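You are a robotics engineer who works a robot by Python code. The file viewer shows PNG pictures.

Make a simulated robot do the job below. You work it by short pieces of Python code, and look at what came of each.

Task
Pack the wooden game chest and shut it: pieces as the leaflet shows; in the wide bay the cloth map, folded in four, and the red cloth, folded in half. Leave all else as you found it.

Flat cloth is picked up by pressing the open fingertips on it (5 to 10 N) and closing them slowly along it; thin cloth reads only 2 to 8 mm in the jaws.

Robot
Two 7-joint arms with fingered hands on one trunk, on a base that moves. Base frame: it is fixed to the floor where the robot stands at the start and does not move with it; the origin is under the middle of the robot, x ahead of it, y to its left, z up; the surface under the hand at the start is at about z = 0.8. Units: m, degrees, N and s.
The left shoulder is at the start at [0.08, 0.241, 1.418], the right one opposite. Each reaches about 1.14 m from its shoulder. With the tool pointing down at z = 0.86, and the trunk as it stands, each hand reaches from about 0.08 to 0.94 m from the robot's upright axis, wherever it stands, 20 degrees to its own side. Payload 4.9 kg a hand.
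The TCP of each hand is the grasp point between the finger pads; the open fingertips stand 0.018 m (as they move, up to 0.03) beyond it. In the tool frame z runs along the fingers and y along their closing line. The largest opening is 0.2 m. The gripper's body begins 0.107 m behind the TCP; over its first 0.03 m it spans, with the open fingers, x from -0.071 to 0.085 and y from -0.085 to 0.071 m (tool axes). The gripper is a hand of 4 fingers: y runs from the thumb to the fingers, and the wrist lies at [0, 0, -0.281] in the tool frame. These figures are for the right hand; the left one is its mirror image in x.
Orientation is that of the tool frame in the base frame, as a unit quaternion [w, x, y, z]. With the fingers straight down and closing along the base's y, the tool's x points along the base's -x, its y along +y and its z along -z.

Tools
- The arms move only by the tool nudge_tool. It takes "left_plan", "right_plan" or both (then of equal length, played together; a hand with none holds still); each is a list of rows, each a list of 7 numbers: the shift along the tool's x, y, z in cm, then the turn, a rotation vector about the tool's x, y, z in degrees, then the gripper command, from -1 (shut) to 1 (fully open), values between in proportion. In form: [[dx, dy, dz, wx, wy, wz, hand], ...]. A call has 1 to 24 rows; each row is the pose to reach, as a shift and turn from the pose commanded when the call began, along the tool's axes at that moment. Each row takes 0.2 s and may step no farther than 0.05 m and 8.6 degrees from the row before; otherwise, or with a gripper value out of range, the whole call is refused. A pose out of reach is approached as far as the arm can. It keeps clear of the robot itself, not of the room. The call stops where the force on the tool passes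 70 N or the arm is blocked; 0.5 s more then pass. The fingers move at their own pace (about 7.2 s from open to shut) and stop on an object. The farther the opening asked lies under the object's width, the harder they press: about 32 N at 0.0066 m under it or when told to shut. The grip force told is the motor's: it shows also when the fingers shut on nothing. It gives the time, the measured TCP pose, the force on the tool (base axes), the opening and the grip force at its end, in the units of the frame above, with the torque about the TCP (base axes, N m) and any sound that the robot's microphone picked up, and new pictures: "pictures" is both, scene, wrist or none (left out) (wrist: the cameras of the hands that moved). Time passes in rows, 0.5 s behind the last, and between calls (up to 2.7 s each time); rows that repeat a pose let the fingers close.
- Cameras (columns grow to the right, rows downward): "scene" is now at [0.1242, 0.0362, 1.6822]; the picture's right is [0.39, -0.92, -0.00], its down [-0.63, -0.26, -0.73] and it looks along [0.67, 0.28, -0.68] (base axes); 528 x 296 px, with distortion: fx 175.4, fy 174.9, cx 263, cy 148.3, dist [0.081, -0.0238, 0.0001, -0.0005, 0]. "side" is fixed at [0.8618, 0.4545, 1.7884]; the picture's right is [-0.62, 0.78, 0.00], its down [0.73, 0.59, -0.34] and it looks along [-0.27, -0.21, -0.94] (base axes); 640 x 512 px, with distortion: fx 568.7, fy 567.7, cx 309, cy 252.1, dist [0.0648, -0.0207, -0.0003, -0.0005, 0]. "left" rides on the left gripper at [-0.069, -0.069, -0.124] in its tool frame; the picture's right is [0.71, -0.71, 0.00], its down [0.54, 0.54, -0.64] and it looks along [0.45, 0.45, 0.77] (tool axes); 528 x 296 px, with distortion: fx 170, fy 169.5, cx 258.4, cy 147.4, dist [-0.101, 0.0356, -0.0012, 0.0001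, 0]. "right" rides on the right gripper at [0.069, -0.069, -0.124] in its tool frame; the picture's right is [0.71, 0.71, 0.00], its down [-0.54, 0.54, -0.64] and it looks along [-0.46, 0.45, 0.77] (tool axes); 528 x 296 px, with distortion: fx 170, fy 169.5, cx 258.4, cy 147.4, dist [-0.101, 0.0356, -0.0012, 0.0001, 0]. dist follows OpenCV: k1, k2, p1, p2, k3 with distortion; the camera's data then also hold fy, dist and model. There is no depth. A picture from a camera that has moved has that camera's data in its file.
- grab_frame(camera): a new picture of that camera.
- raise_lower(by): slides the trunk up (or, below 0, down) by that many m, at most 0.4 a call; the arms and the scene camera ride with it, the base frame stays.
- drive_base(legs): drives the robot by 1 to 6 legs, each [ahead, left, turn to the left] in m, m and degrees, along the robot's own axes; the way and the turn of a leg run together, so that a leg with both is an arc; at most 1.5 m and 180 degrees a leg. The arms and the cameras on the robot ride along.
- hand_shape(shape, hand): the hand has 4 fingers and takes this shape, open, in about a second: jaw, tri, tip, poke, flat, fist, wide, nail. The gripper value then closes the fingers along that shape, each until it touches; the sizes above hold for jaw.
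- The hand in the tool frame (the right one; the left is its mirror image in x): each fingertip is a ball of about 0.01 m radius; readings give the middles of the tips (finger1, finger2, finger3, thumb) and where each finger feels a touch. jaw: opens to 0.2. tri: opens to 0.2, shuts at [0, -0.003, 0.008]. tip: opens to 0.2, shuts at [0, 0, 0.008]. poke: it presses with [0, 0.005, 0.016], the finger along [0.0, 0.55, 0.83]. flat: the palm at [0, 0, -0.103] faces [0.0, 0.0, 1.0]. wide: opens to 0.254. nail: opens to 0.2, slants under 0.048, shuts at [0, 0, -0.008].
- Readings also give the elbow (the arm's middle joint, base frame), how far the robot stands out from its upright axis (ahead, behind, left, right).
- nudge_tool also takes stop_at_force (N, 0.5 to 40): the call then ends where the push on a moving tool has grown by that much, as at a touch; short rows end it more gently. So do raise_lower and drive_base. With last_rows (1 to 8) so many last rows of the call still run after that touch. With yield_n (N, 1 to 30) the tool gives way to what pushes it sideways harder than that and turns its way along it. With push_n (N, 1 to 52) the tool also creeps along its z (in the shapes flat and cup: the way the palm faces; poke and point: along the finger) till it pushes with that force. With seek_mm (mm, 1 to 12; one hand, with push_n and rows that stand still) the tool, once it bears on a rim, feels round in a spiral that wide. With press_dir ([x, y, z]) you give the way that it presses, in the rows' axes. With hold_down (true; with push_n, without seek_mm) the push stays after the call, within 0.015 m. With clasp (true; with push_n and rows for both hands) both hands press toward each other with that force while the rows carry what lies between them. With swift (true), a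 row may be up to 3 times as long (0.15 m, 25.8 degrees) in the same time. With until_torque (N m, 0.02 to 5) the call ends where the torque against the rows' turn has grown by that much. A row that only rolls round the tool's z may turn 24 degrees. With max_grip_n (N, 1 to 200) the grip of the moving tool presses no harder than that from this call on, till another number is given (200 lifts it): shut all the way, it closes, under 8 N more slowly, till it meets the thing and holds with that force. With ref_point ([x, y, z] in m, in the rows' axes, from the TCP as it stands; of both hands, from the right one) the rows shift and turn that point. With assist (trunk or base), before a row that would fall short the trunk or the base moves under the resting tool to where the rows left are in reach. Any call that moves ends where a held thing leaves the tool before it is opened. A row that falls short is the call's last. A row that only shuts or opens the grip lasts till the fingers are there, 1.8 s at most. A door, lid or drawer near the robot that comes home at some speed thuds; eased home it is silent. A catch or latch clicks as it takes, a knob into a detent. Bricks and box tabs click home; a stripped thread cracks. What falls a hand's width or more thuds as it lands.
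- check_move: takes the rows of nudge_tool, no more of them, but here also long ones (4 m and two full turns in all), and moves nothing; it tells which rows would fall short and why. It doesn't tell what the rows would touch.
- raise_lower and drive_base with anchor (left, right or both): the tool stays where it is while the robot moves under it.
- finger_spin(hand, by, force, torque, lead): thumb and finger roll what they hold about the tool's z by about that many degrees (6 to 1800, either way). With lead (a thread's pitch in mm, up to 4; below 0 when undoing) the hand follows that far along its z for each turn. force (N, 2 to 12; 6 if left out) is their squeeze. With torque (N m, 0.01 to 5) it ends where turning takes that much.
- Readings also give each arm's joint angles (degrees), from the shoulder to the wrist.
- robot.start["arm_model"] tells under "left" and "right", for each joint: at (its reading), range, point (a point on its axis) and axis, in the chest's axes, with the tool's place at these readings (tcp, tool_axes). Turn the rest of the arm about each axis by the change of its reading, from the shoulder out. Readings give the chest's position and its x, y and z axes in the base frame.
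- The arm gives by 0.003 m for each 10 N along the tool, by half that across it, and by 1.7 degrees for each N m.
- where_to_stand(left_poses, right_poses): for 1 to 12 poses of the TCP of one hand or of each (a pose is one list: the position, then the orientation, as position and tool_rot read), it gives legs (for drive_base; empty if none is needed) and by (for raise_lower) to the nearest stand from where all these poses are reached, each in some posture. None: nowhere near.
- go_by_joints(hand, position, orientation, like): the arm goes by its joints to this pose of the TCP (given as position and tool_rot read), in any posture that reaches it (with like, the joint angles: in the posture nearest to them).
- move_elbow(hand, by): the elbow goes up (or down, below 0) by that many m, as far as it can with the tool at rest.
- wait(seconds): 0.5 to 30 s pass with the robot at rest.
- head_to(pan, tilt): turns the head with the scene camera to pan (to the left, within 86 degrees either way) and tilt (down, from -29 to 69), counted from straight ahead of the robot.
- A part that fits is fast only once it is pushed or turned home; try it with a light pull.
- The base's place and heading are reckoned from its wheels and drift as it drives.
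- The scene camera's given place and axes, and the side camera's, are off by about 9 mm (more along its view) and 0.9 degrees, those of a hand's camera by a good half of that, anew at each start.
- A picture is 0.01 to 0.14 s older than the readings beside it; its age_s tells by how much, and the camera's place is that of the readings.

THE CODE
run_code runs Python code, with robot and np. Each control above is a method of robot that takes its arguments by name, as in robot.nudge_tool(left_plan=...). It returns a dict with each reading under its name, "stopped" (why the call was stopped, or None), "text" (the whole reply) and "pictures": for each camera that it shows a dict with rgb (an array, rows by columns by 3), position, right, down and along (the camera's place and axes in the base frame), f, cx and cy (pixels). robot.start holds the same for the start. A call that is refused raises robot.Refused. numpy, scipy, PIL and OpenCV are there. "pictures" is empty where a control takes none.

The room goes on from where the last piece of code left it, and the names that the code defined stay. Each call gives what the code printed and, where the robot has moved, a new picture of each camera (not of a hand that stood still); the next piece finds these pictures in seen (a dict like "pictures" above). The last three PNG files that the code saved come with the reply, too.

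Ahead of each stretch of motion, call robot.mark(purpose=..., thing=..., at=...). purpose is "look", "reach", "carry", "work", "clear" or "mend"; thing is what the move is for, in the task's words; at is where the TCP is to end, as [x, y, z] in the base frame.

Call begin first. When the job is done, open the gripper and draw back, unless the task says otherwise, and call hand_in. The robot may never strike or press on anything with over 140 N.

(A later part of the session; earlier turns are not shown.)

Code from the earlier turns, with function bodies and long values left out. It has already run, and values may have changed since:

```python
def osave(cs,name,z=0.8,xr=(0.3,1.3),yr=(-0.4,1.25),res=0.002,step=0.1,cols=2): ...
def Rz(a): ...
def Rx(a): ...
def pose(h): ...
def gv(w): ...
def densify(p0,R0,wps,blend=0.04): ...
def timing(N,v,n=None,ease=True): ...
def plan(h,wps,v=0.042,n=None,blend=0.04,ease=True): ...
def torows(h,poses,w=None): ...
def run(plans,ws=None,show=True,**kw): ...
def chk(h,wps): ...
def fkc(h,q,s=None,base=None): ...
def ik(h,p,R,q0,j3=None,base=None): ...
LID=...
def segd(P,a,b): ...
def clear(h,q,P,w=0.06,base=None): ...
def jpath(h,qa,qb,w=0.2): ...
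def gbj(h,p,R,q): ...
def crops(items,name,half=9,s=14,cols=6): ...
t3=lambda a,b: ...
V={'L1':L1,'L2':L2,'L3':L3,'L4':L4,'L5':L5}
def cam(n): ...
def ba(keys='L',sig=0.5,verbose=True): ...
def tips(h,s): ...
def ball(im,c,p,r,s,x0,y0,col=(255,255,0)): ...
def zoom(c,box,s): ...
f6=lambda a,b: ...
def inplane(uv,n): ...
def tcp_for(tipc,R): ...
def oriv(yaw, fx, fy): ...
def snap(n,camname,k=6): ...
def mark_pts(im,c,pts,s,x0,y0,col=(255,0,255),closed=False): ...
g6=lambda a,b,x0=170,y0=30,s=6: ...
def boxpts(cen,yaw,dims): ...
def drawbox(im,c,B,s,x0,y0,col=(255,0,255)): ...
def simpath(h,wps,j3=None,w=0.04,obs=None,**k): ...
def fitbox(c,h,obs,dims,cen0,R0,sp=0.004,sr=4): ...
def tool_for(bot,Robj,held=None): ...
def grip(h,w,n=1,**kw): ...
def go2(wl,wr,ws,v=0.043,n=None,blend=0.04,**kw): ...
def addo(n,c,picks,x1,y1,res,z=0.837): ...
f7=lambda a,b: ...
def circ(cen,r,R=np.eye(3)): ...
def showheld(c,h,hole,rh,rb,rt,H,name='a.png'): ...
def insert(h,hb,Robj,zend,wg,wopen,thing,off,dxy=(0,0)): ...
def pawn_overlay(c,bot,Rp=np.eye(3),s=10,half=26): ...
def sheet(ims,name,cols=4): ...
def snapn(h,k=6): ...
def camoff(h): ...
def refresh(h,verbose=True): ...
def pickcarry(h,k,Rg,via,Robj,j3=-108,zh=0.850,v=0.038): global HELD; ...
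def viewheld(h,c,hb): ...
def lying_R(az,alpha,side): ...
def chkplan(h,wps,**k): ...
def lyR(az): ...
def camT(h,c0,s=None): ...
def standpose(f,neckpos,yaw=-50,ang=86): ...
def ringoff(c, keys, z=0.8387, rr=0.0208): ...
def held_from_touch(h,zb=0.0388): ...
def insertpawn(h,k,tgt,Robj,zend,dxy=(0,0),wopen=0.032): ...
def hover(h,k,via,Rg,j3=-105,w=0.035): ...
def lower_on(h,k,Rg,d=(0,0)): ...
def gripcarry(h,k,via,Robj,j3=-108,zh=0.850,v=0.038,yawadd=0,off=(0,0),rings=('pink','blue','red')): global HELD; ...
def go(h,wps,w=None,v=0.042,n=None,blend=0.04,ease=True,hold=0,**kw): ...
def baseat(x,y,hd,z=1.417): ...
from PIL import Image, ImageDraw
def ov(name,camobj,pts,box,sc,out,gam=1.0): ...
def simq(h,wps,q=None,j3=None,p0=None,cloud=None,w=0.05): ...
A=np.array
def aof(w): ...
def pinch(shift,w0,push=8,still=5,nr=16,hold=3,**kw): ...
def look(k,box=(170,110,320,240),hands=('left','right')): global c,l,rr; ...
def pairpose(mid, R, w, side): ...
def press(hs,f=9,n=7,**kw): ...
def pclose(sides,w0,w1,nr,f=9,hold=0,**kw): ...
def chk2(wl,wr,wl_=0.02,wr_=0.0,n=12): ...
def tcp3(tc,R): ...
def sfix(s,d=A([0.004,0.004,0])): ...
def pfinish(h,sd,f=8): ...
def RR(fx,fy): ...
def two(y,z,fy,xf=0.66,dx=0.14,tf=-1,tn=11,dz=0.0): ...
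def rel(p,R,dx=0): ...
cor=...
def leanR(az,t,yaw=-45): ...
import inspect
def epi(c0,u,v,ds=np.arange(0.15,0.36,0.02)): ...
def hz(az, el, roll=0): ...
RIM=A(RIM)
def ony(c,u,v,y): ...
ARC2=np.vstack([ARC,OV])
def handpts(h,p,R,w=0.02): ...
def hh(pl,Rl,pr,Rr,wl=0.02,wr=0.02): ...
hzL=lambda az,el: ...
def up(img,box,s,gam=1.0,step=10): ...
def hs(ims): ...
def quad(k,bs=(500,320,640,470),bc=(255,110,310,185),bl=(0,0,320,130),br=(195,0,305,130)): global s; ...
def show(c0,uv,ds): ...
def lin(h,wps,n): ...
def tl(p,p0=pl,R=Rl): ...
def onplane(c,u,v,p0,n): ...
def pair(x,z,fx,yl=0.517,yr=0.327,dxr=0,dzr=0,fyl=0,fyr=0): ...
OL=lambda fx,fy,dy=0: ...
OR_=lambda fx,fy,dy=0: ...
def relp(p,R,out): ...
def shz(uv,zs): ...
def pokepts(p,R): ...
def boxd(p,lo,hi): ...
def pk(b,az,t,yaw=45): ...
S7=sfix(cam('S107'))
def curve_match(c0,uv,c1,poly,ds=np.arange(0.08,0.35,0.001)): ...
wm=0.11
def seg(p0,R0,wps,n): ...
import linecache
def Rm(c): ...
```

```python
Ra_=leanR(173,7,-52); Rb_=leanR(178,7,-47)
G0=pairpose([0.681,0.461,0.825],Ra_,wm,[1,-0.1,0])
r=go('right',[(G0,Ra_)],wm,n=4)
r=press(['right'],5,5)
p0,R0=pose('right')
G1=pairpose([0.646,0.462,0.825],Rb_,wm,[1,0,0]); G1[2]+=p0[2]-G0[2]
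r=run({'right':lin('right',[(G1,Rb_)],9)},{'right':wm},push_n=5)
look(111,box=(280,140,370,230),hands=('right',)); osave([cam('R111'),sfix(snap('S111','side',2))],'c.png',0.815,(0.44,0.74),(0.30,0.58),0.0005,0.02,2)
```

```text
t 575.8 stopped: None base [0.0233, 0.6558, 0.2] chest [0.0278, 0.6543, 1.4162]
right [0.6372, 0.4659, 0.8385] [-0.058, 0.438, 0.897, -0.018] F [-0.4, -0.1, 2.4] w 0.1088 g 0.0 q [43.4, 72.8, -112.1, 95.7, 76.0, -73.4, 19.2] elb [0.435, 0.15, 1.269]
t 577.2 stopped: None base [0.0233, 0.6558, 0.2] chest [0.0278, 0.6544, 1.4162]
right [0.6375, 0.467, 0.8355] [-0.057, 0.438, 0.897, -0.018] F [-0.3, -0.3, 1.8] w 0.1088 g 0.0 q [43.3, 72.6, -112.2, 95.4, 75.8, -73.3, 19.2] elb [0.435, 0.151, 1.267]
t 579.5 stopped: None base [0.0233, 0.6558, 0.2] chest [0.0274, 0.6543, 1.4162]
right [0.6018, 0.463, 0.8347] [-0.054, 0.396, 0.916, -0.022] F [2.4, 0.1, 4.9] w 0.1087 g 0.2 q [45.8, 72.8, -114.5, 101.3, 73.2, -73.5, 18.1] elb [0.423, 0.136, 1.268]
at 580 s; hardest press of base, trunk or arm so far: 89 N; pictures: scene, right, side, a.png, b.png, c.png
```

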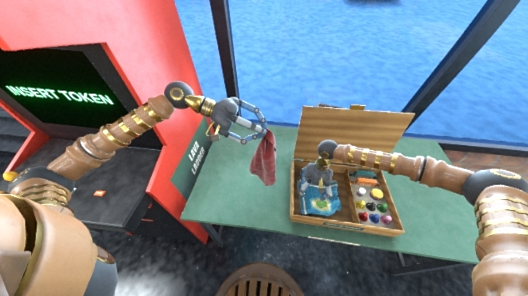

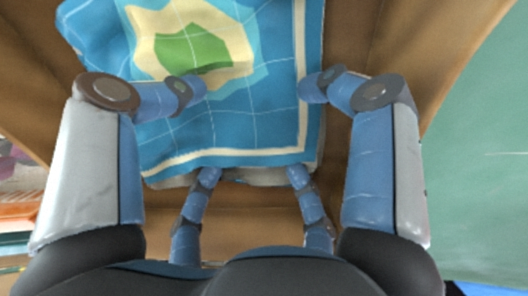

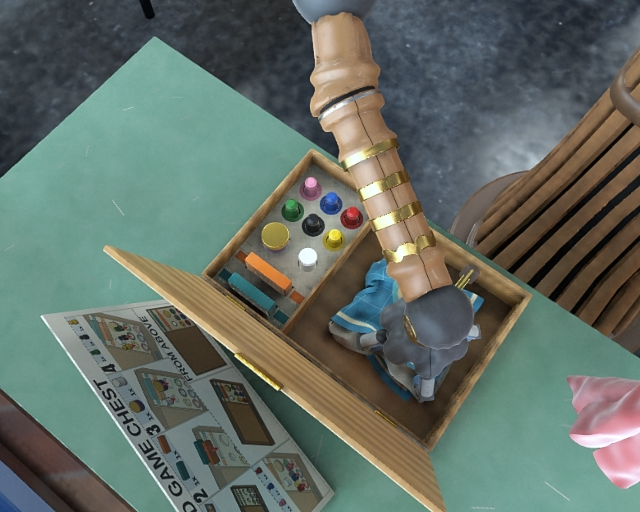

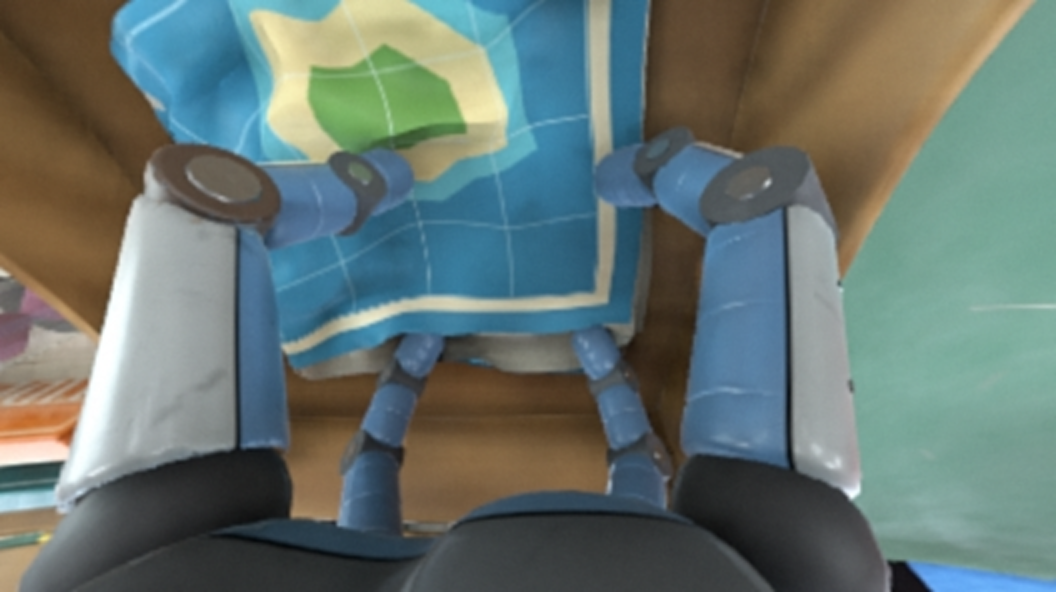

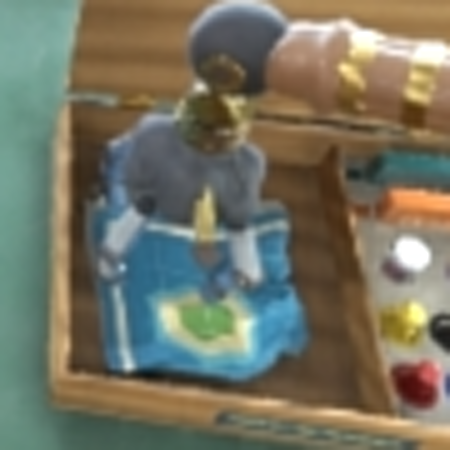

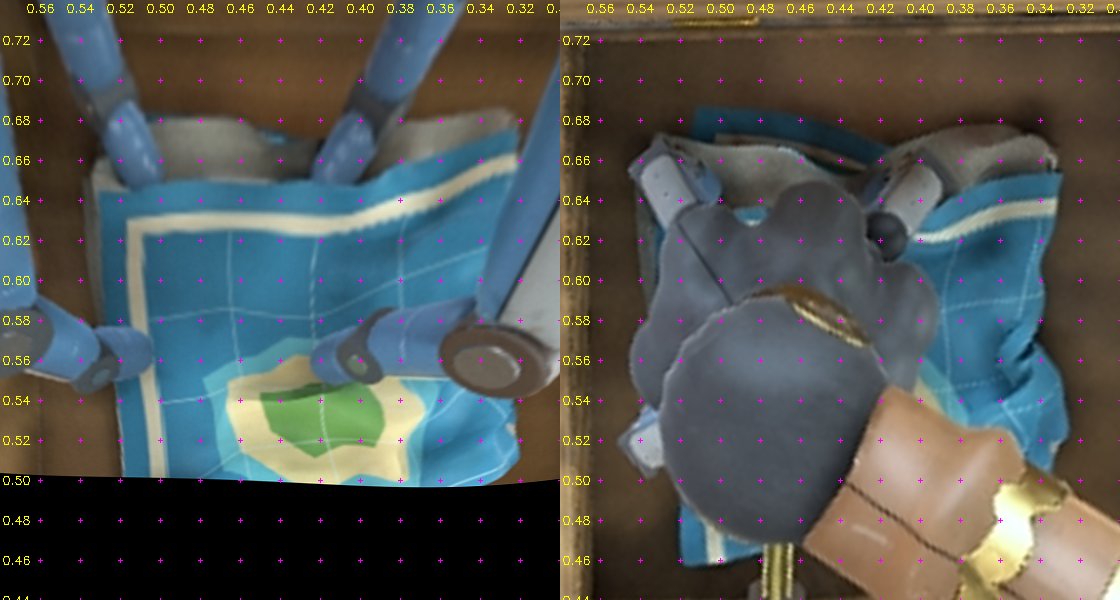

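```python
p0,R0=pose('right')
r=run({'right':[(p0+A([0.3*dz,0,dz]),R0,0) for dz in (0.006,0.016,0.028,0.036)]},{'right':wm})
look(112,box=(280,140,370,230),hands=('right',)); osave([cam('R112'),sfix(snap('S112','side',2))],'c.png',0.815,(0.44,0.74),(0.30,0.58),0.0005,0.02,2)
```

```text
t 580.9 stopped: None base [0.0232, 0.6558, 0.2] chest [0.0277, 0.6544, 1.4161]
right [0.6127, 0.4631, 0.8694] [-0.056, 0.396, 0.916, -0.025] F [-1.1, 0.3, 1.5] w 0.1087 g 0.2 q [45.6, 74.8, -111.6, 102.3, 76.0, -76.3, 17.7] elb [0.428, 0.134, 1.284]
at 581 s; hardest press of base, trunk or arm so far: 89 N; pictures: scene, right, side, a.png, b.png, c.png
```

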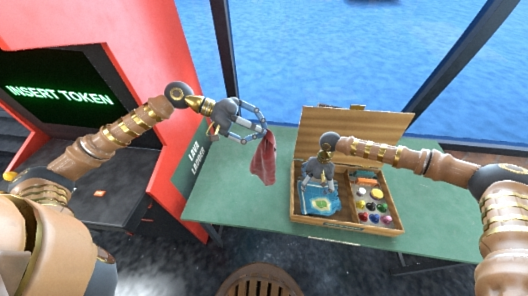

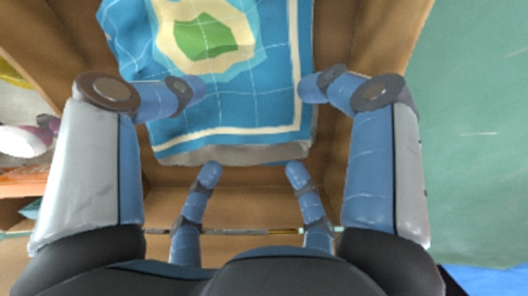

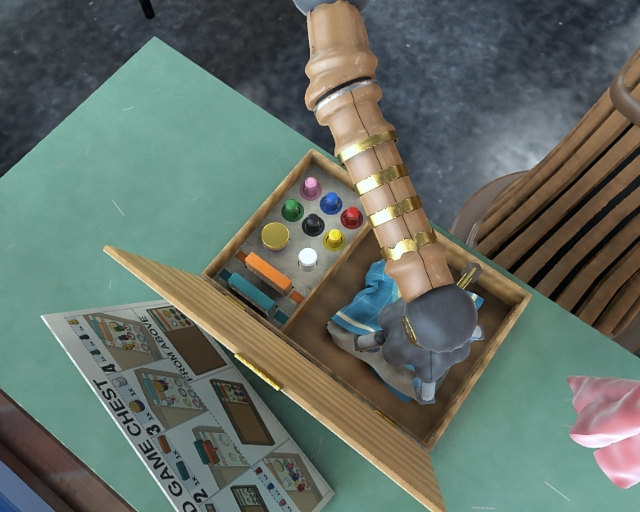

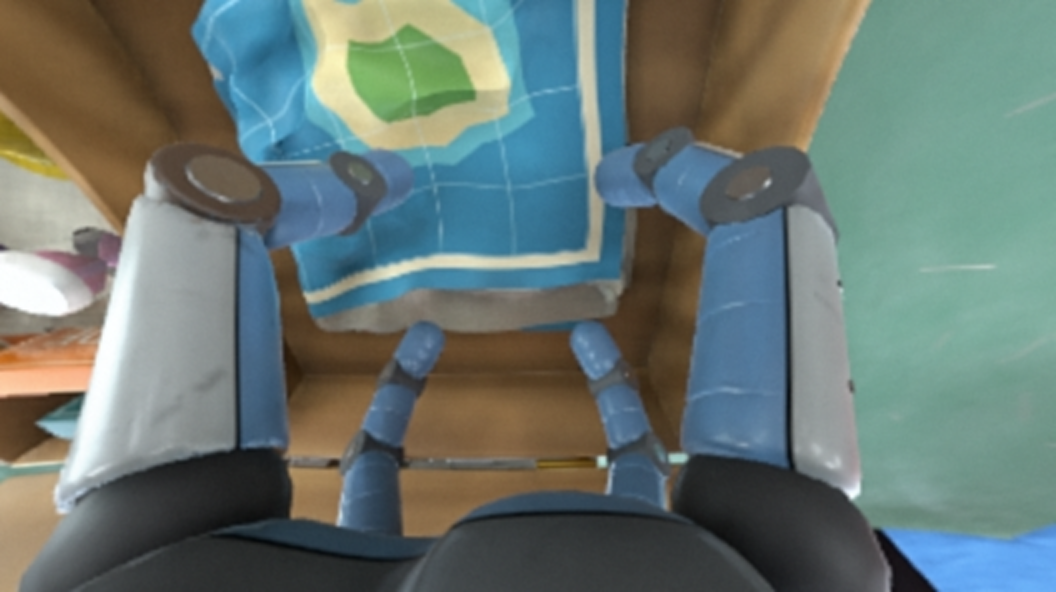

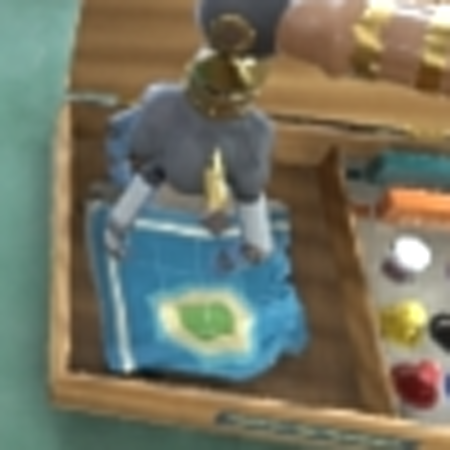

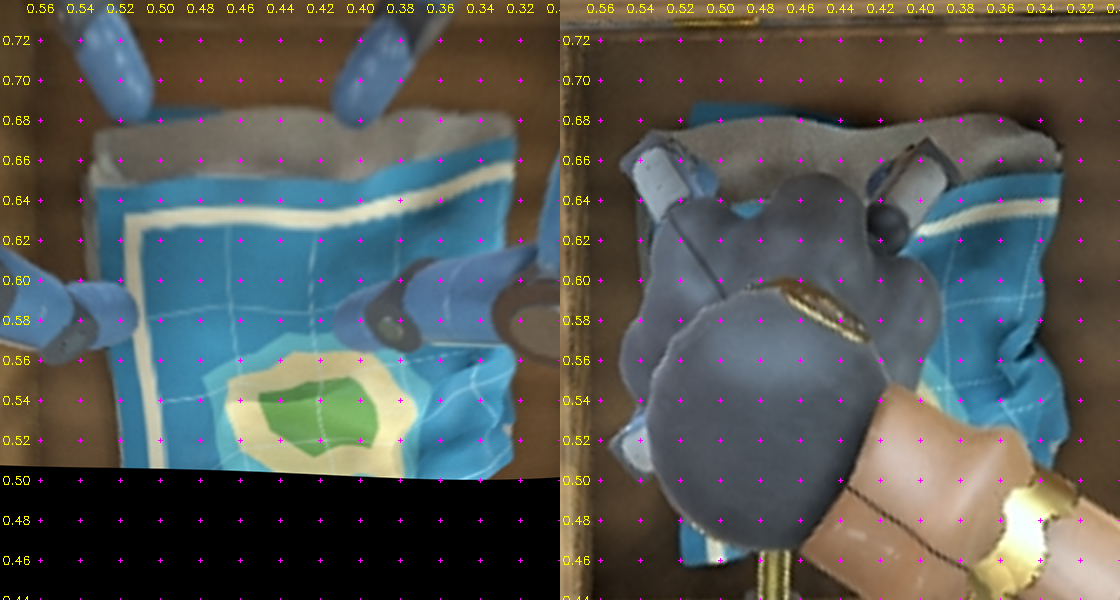

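```python
G0=pairpose([0.601,0.460,0.8255],Rb_,wm,[1,0,0]); G1=pairpose([0.630,0.461,0.8255],Rb_,wm,[1,0,0])
r=go('right',[(G0+A([0.004,0,0.02]),Rb_),(G0,Rb_)],wm,n=5,blend=0.01)
p0,R0=pose('right'); G1[2]=p0[2]
r=run({'right':[(p0,R0,0)]*2+lin('right',[(G1,Rb_)],8)},{'right':wm},push_n=4.5)
p0,R0=pose('right')
r=run({'right':[(p0+A([-0.2*dz,-0.3*dz,dz]),R0,0) for dz in (0.006,0.018,0.036,0.055,0.07)]},{'right':wm})
look(113,box=(280,140,370,230),hands=('right',)); osave([cam('R113'),sfix(snap('S113','side',2))],'c.png',0.815,(0.44,0.74),(0.30,0.58),0.0005,0.02,2)
```

```text
t 582.4 stopped: None base [0.0233, 0.6558, 0.2] chest [0.0274, 0.6542, 1.4152]
right [0.5568, 0.4611, 0.8383] [-0.059, 0.396, 0.916, -0.021] F [-0.2, -0.3, 2.1] w 0.1087 g 0.1 q [49.3, 73.0, -116.8, 108.4, 71.0, -73.9, 22.2] elb [0.405, 0.117, 1.267]
t 584.9 stopped: None base [0.0232, 0.6558, 0.2] chest [0.0272, 0.6542, 1.4152]
right [0.585, 0.463, 0.8344] [-0.055, 0.4, 0.914, -0.023] F [-1.3, -0.9, 3.0] w 0.1088 g 0.0 q [47.1, 72.4, -115.1, 103.9, 72.0, -74.2, 20.1] elb [0.415, 0.13, 1.264]
t 586.5 stopped: None base [0.0233, 0.6558, 0.2] chest [0.0272, 0.654, 1.4154]
right [0.571, 0.4417, 0.9034] [-0.055, 0.4, 0.914, -0.022] F [0.2, 0.2, 2.0] w 0.1093 g 0.1 q [51.5, 77.7, -112.0, 112.0, 76.1, -77.6, 21.3] elb [0.401, 0.097, 1.306]
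at 586 s; hardest press of base, trunk or arm so far: 89 N; pictures: scene, right, side, a.png, b.png, c.png
```

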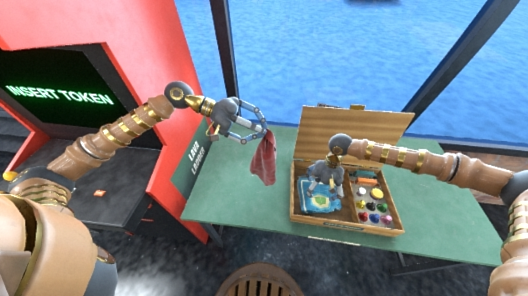

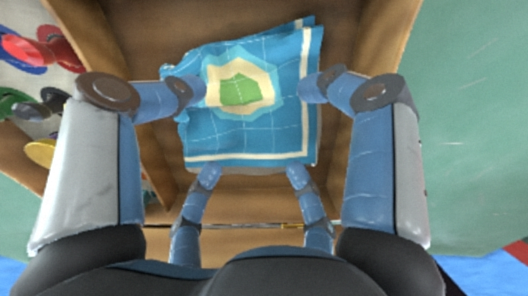

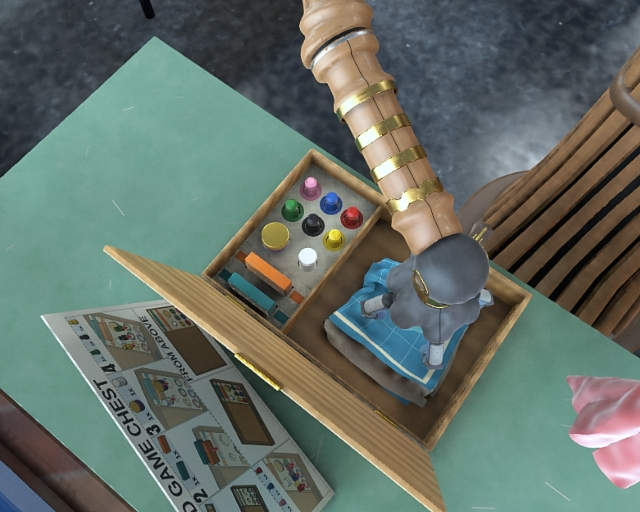

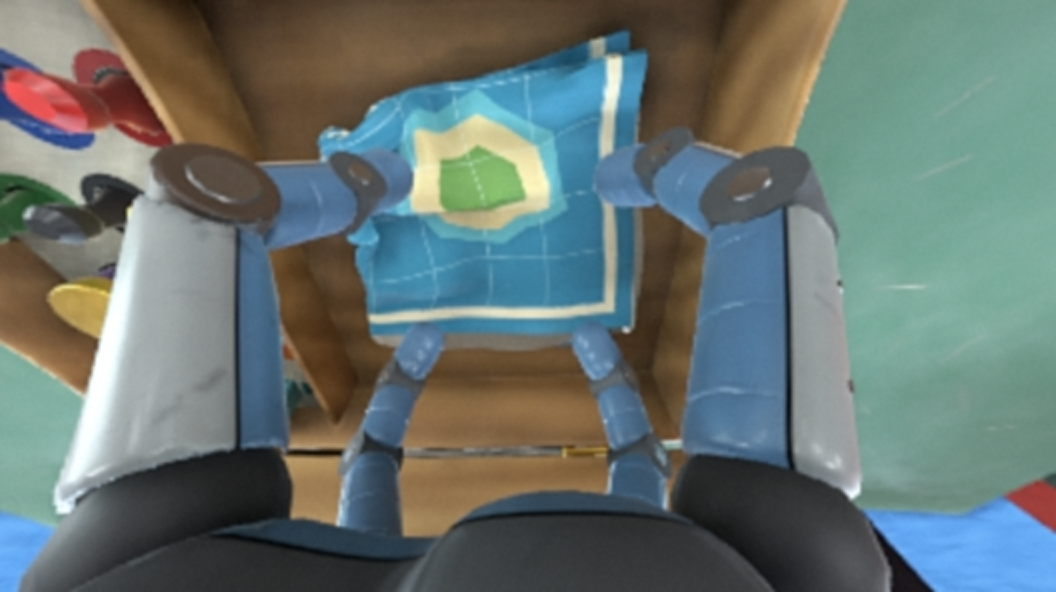

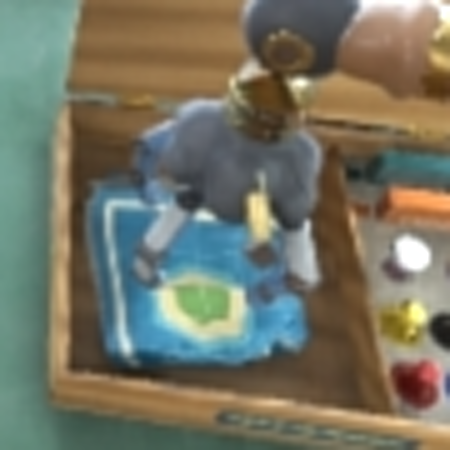

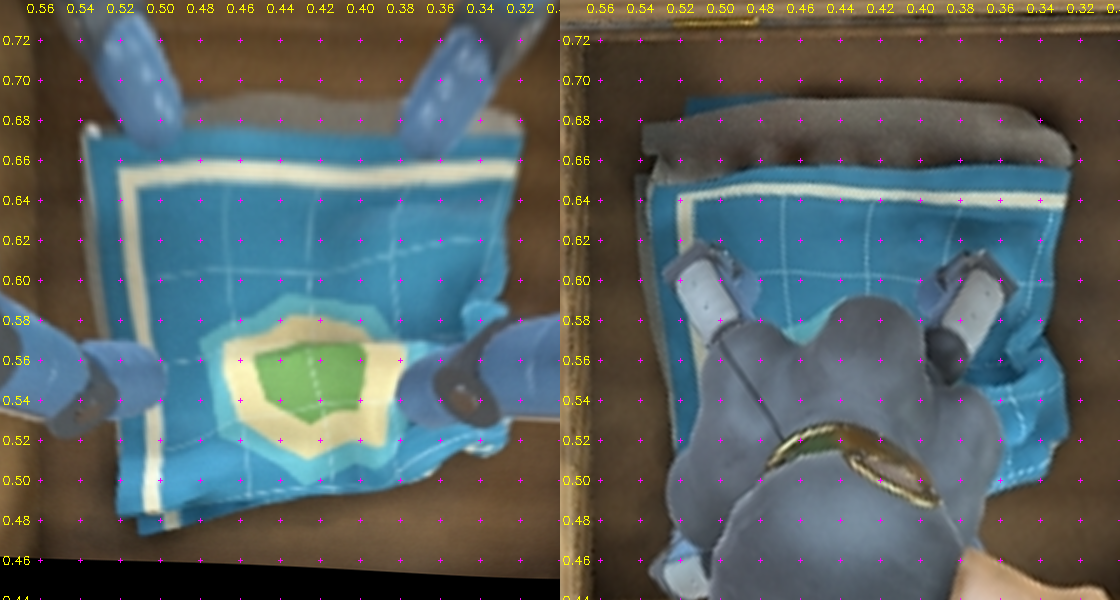

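```python
wr=[(A([0.57,0.45,0.98]),hz(85,-62)),(A([0.57,0.52,1.05]),hz(80,-12))]
simq('right',[a[:2] for a in plan('right',wr,n=5)],cloud=np.vstack([LID,RIM]),w=0.08)
PR=plan('right',wr,n=14)
res=robot.check_move(right_plan=torows('right',PR,0.065))['text'].split('\n')[0]; print(res)
if res.startswith('every'):
    robot.mark(purpose='mend',thing='red cloth (take its next corner)',at=[0.57,0.52,1.05])
    r=run({'right':PR},{'right':0.065})
    look(114,box=(235,110,300,195)); s=sfix(snap('S114','side',2))
    a=up(V['S114']['rgb'],(540,350,640,512),5,0.9); b=up(V['C114']['rgb'],(240,115,290,195),10,0.8)
    c_=up(V['L114']['rgb'],(250,40,480,160),5,0.7); d=up(V['R114']['rgb'],(170,0,430,160),5,0.8)
    Image.fromarray(hs([a,b])).save('a.png'); Image.fromarray(c_).save('b.png'); Image.fromarray(d).save('c.png')
```

```text
[0.571 0.445 0.933] q [  60.   77. -109.  117.   78.  -72.   18.] elb [0.35 0.06 1.3 ] wr [0.58 0.4  1.21] e 0.0 {}
[0.57  0.457 0.987] q [  74.   70. -104.  121.   86.  -62.    4.] elb [0.25 0.02 1.26] wr [0.55 0.31 1.23] e 0.0 {}
[0.57  0.488 1.018] q [  84.   59. -103.  118.  100.  -58.  -12.] elb [0.18 0.04 1.17] wr [0.53 0.26 1.18] e 0.0 {}
[0.57  0.511 1.041] q [  90.   49. -104.  115.  110.  -58.  -24.] elb [0.14 0.08 1.11] wr [0.52 0.25 1.14] e 0.0 {}
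[0.57 0.52 1.05] q [  92.   44. -104.  114.  114.  -59.  -28.] elb [0.13 0.11 1.09] wr [0.52 0.25 1.11] e 0.0 {}
every row is in reach
t 589.5 stopped: None base [0.0233, 0.6558, 0.2] chest [0.0261, 0.6539, 1.4162]
right [0.5708, 0.5196, 1.0498] [-0.188, 0.362, 0.689, 0.599] F [1.9, -2.3, 1.6] w 0.0645 g 0.1 q [92.1, 44.6, -104.5, 113.4, 114.2, -58.3, -28.7] elb [0.13, 0.105, 1.091]
at 590 s; hardest press of base, trunk or arm so far: 89 N; pictures: scene, right, side, a.png, b.png, c.png
```

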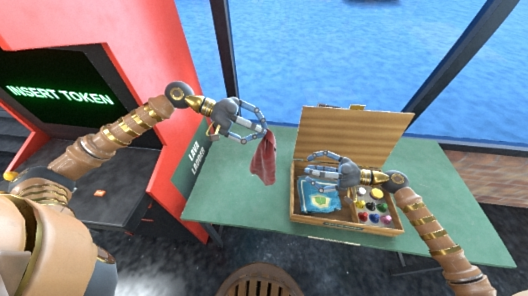

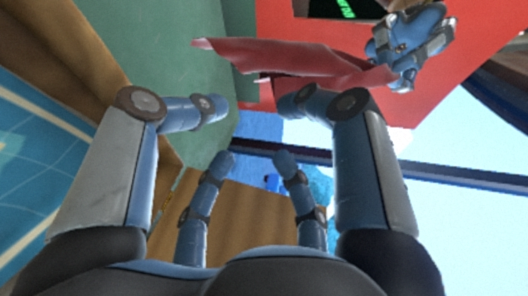

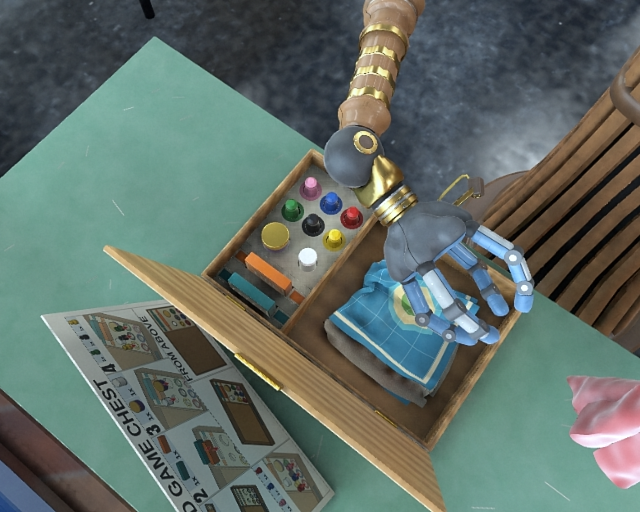

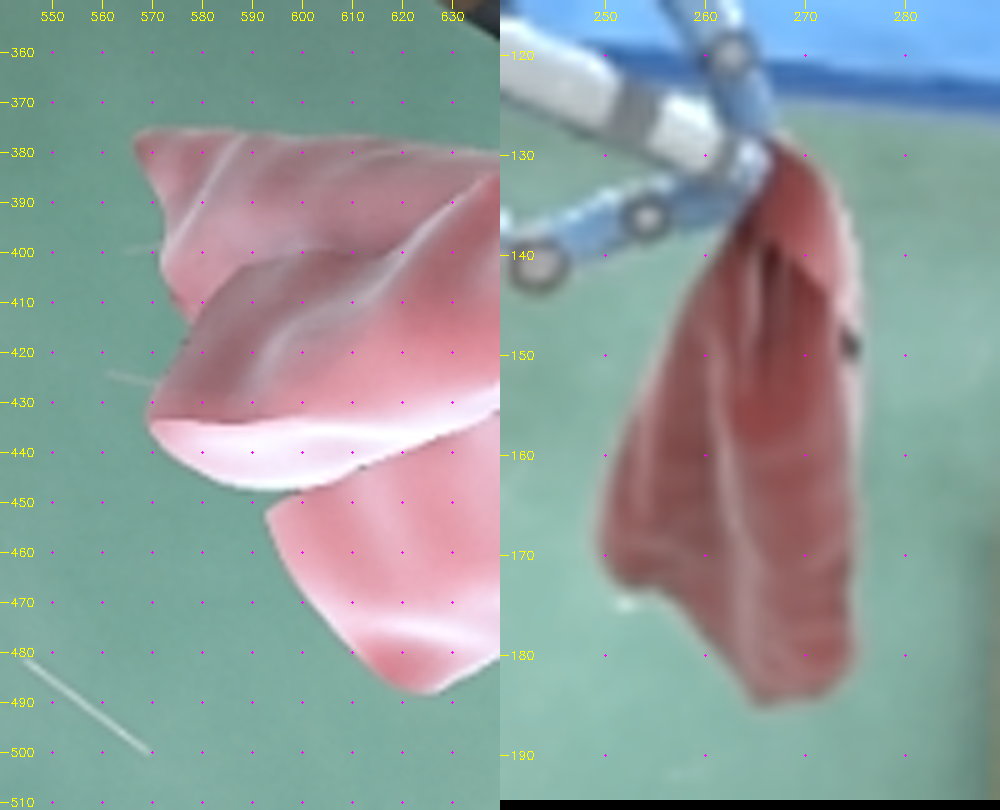

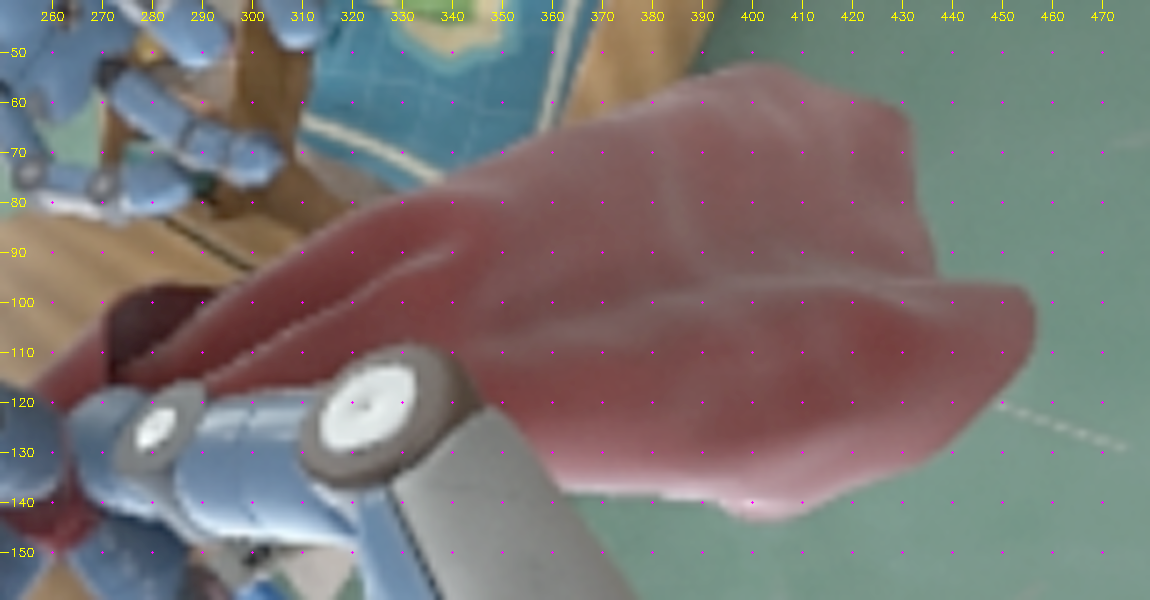

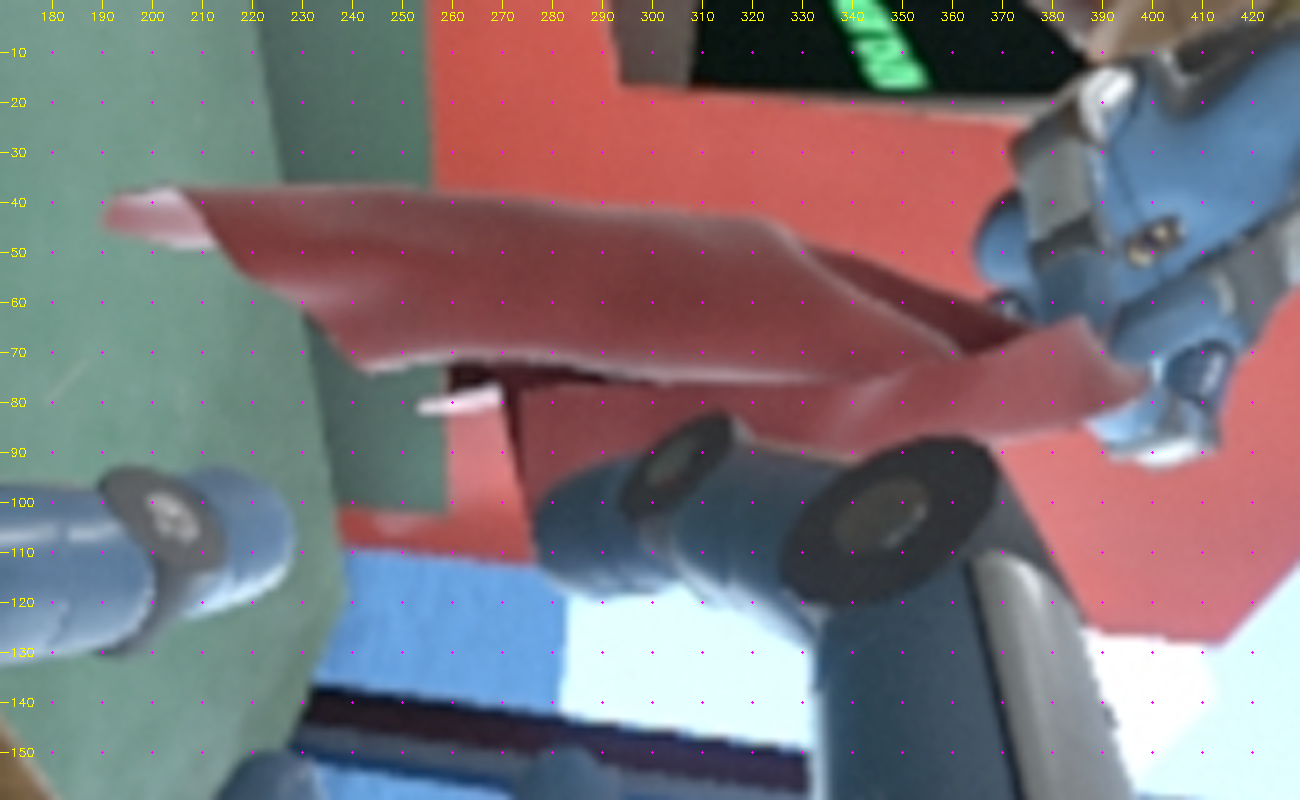

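```python
L8,R8,C8=cam('L114'),cam('R114'),cam('C114'); S8=s
print(R8['position'])
show(S8,(569,433),np.arange(0.76,0.92,0.02))
show(S8,(593,451),np.arange(0.78,0.94,0.02))
show(S8,(567,379),np.arange(0.86,1.0,0.02))
show(R8,(273,78),np.arange(0.30,0.40,0.01))
show(R8,(254,81),np.arange(0.34,0.46,0.02))
show(R8,(243,74),np.arange(0.28,0.40,0.02))
```

```text
[0.46066582 0.42065867 1.0819547 ]
(569, 433)
   [0.647 0.66  1.09 ] C [279. 145.] S [569. 433.] R [296. 114.] L [314. 124.]
   [0.641 0.666 1.071] C [277. 149.] S [569. 433.] R [286. 108.] L [324. 120.]
   [0.635 0.671 1.053] C [276. 152.] S [569. 433.] R [276. 102.] L [335. 117.]
   [0.63  0.677 1.034] C [274. 155.] S [569. 433.] R [266.  97.] L [345. 114.]
   [0.624 0.682 1.016] C [273. 159.] S [569. 433.] R [256.  91.] L [356. 111.]
   [0.619 0.688 0.998] C [271. 162.] S [569. 433.] R [247.  86.] L [366. 108.]
   [0.613 0.693 0.979] C [270. 165.] S [569. 433.] R [238.  81.] L [377. 104.]
   [0.607 0.699 0.961] C [268. 168.] S [569. 433.] R [229.  76.] L [387. 101.]
   [0.602 0.705 0.943] C [267. 171.] S [569. 433.] R [220.  72.] L [397.  98.]
(593, 451)
   [0.644 0.694 1.08 ] C [271. 146.] S [593. 451.] R [292. 100.] L [332. 131.]
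   [0.638 0.7   1.061] C [270. 150.] S [593. 451.] R [283.  95.] L [343. 128.]
   [0.633 0.706 1.043] C [268. 153.] S [593. 451.] R [273.  90.] L [355. 125.]
   [0.627 0.713 1.025] C [266. 156.] S [593. 451.] R [265.  85.] L [366. 122.]
   [0.622 0.719 1.007] C [265. 159.] S [593. 451.] R [256.  80.] L [377. 119.]
   [0.616 0.725 0.989] C [263. 162.] S [593. 451.] R [247.  75.] L [389. 115.]
   [0.61  0.731 0.971] C [262. 165.] S [593. 451.] R [239.  70.] L [400. 112.]
   [0.605 0.738 0.952] C [260. 168.] S [593. 451.] R [231.  66.] L [412. 109.]
(567, 379)
   [0.562 0.649 1.006] C [278. 172.] S [567. 379.] R [243.  65.] L [358.  69.]
   [0.555 0.654 0.988] C [277. 175.] S [567. 379.] R [231.  58.] L [368.  65.]
   [0.548 0.659 0.97 ] C [276. 178.] S [567. 379.] R [219.  51.] L [379.  61.]
   [0.541 0.664 0.952] C [274. 182.] S [567. 379.] R [207.  45.] L [390.  57.]
   [0.534 0.668 0.934] C [273. 185.] S [567. 379.] R [196.  39.] L [401.  52.]
   [0.527 0.673 0.916] C [271. 188.] S [567. 379.] R [185.  32.] L [412.  48.]
   [0.521 0.678 0.897] C [270. 191.] S [567. 379.] R [174.  26.] L [424.  43.]
   [0.514 0.682 0.879] C [269. 194.] S [567. 379.] R [164.  20.] L [437.  37.]
(273, 78)
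   [0.598 0.685 1.045] C [272. 159.] S [592. 416.] R [273.  78.] L [352. 100.]
   [0.602 0.694 1.044] C [270. 158.] S [596. 424.] R [273.  78.] L [355. 105.]
   [0.607 0.702 1.042] C [268. 158.] S [600. 432.] R [273.  78.] L [359. 110.]
   [0.612 0.711 1.041] C [266. 157.] S [604. 440.] R [273.  78.] L [363. 115.]
   [0.616 0.72  1.04 ] C [264. 156.] S [609. 447.] R [273.  78.] L [367. 120.]
   [0.621 0.729 1.039] C [263. 155.] S [613. 456.] R [273.  78.] L [371. 125.]
   [0.625 0.738 1.037] C [261. 154.] S [618. 464.] R [273.  78.] L [375. 130.]
   [0.63  0.747 1.036] C [259. 153.] S [622. 472.] R [273.  78.] L [379. 136.]
   [0.634 0.755 1.035] C [257. 153.] S [626. 480.] R [273.  78.] L [383. 141.]
   [0.639 0.764 1.034] C [256. 152.] S [631. 488.] R [273.  78.] L [387. 147.]
   [0.644 0.773 1.032] C [254. 151.] S [636. 497.] R [273.  78.] L [391. 152.]
(254, 81)
   [0.62  0.711 1.005] C [266. 160.] S [587. 446.] R [254.  81.] L [374. 115.]
   [0.629 0.728 1.001] C [263. 158.] S [594. 461.] R [254.  81.] L [382. 124.]
   [0.639 0.745 0.996] C [260. 157.] S [601. 476.] R [254.  81.] L [390. 134.]
   [0.648 0.762 0.992] C [257. 156.] S [609. 492.] R [254.  81.] L [398. 143.]
   [0.658 0.779 0.987] C [254. 154.] S [616. 508.] R [254.  81.] L [407. 153.]
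   [0.667 0.796 0.983] C [250. 153.] S [623. 523.] R [254.  81.] L [415. 163.]
(243, 74)
   [0.582 0.66  1.002] C [276. 168.] S [565. 396.] R [243.  74.] L [360.  82.]
   [0.59  0.677 0.996] C [273. 167.] S [572. 410.] R [243.  74.] L [368.  90.]
   [0.599 0.694 0.991] C [269. 166.] S [579. 424.] R [243.  74.] L [377.  98.]
   [0.608 0.711 0.985] C [266. 165.] S [585. 439.] R [243.  74.] L [385. 107.]
   [0.616 0.729 0.979] C [262. 163.] S [592. 453.] R [243.  74.] L [394. 115.]
   [0.625 0.746 0.973] C [259. 162.] S [599. 467.] R [243.  74.] L [403. 124.]
at 590 s; hardest press of base, trunk or arm so far: 89 N; pictures: none, as the robot has not moved
```

```python
pl,Rl=pose('left'); th=-45; ax=A([0.50,0.66,1.25])
D0=A([0.635,0.671,1.053]); Dn=ax+Rz(th)@(D0-pl); print(Dn.round(3),159+th)
wl=[(ax,Rz(th)@Rl)]
RR_=hz(108,2); Gd=Dn+A([0,0,0.018])+RR_[:,2]*0.015
wr=[(Gd-RR_[:,2]*0.085,RR_)]
simq('left',[a[:2] for a in plan('left',wl,n=4)],cloud=ARC2); simq('right',wr+[(Gd,RR_)],cloud=np.vstack([LID,RIM]),w=0.06)
PL=plan('left',wl,n=12); PR=plan('right',wr,n=12)
res=robot.check_move(left_plan=torows('left',PL,0),right_plan=torows('right',PR,0.058))['text'].split('\n')[0]; print(res)
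```

```text
[0.493 0.583 1.072] 114
[0.569 0.716 1.234] q [ 64.  64. -81. 117. 120. -65.  -7.] elb [0.31 1.24 1.23] wr [0.61 0.97 1.35] e 0.0 {}
[0.534 0.688 1.242] q [ 54.  66. -79. 111. 128. -76. -17.] elb [0.37 1.2  1.24] wr [0.65 0.92 1.36] e 0.0 {}
[0.51  0.668 1.248] q [ 47.  67. -78. 107. 132. -83. -22.] elb [0.41 1.17 1.25] wr [0.67 0.87 1.36] e 0.0 {}
[0.5  0.66 1.25] q [ 44.  68. -77. 105. 134. -86. -24.] elb [0.43 1.15 1.26] wr [0.68 0.85 1.36] e 0.0 {}
[0.514 0.517 1.088] q [ 79.  44. -95.  99. 135. -86. -42.] elb [0.2  0.12 1.09] wr [0.6  0.24 1.08] e 0.0 {}
[0.488 0.597 1.091] q [  78.   40. -100.  106.  130.  -78.  -39.] elb [0.2  0.14 1.07] wr [0.57 0.32 1.09] e 0.0 {}
every row is in reach
at 590 s; hardest press of base, trunk or arm so far: 89 N; pictures: scene, side
```

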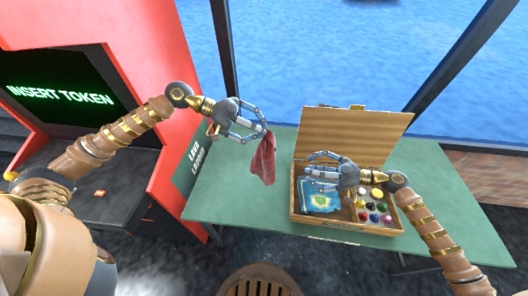

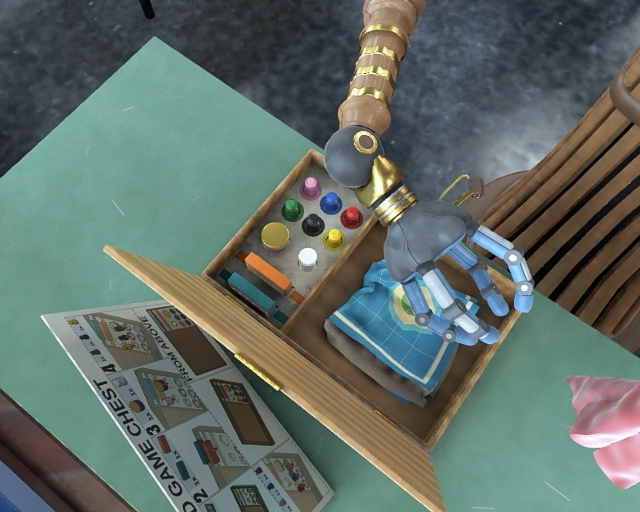

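```python
robot.mark(purpose='mend',thing='red cloth (take its next corner)',at=[float(x) for x in Gd])
r=run({'left':PL,'right':PR},{'left':0,'right':0.058})
```

```text
t 592.3 stopped: None base [0.0233, 0.6558, 0.2] chest [0.0272, 0.6531, 1.4162]
left [0.4997, 0.6591, 1.2495] [0.384, 0.844, 0.012, -0.374] F [4.1, -2.7, -0.8] w 0.0214 g 25.0 q [44.8, 67.6, -77.2, 108.4, 133.0, -85.2, -22.3] elb [0.426, 1.16, 1.255]
right [0.5137, 0.5158, 1.088] [-0.377, 0.161, 0.674, 0.614] F [1.6, -3.1, 2.6] w 0.0576 g 0.0 q [78.7, 43.1, -95.4, 99.3, 134.9, -86.4, -42.3] elb [0.201, 0.124, 1.087]
at 592 s; hardest press of base, trunk or arm so far: 89 N; pictures: scene, right, left, side
```

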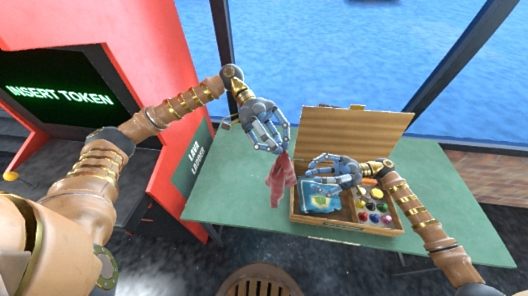

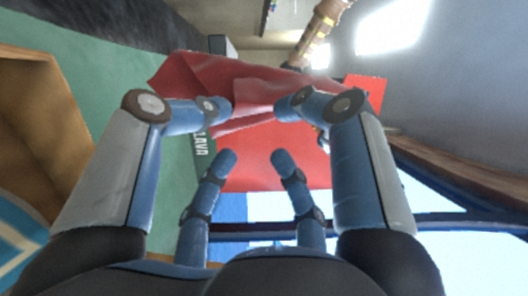

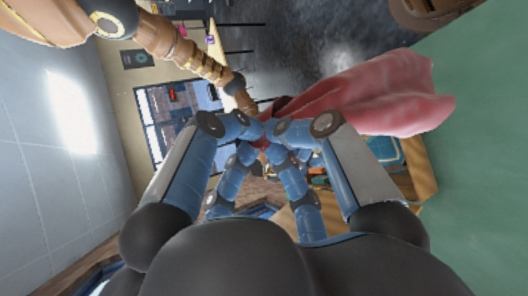

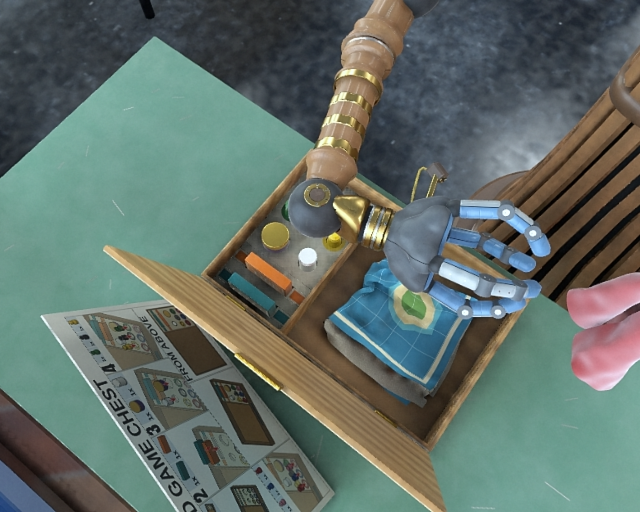

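```python
look(115); look(115); s=sfix(snap('S115','side',2))
a=up(V['S115']['rgb'],(500,250,640,420),5,0.9); b=up(V['C115']['rgb'],(265,140,335,215),11,0.8)
c_=up(V['L115']['rgb'],(250,40,480,160),5,0.7); d=up(V['R115']['rgb'],(150,20,410,180),5,0.8)
Image.fromarray(hs([a,b])).save('a.png'); Image.fromarray(c_).save('b.png'); Image.fromarray(d).save('c.png')
```

```text
at 595 s; hardest press of base, trunk or arm so far: 89 N; pictures: a.png, b.png, c.png
```

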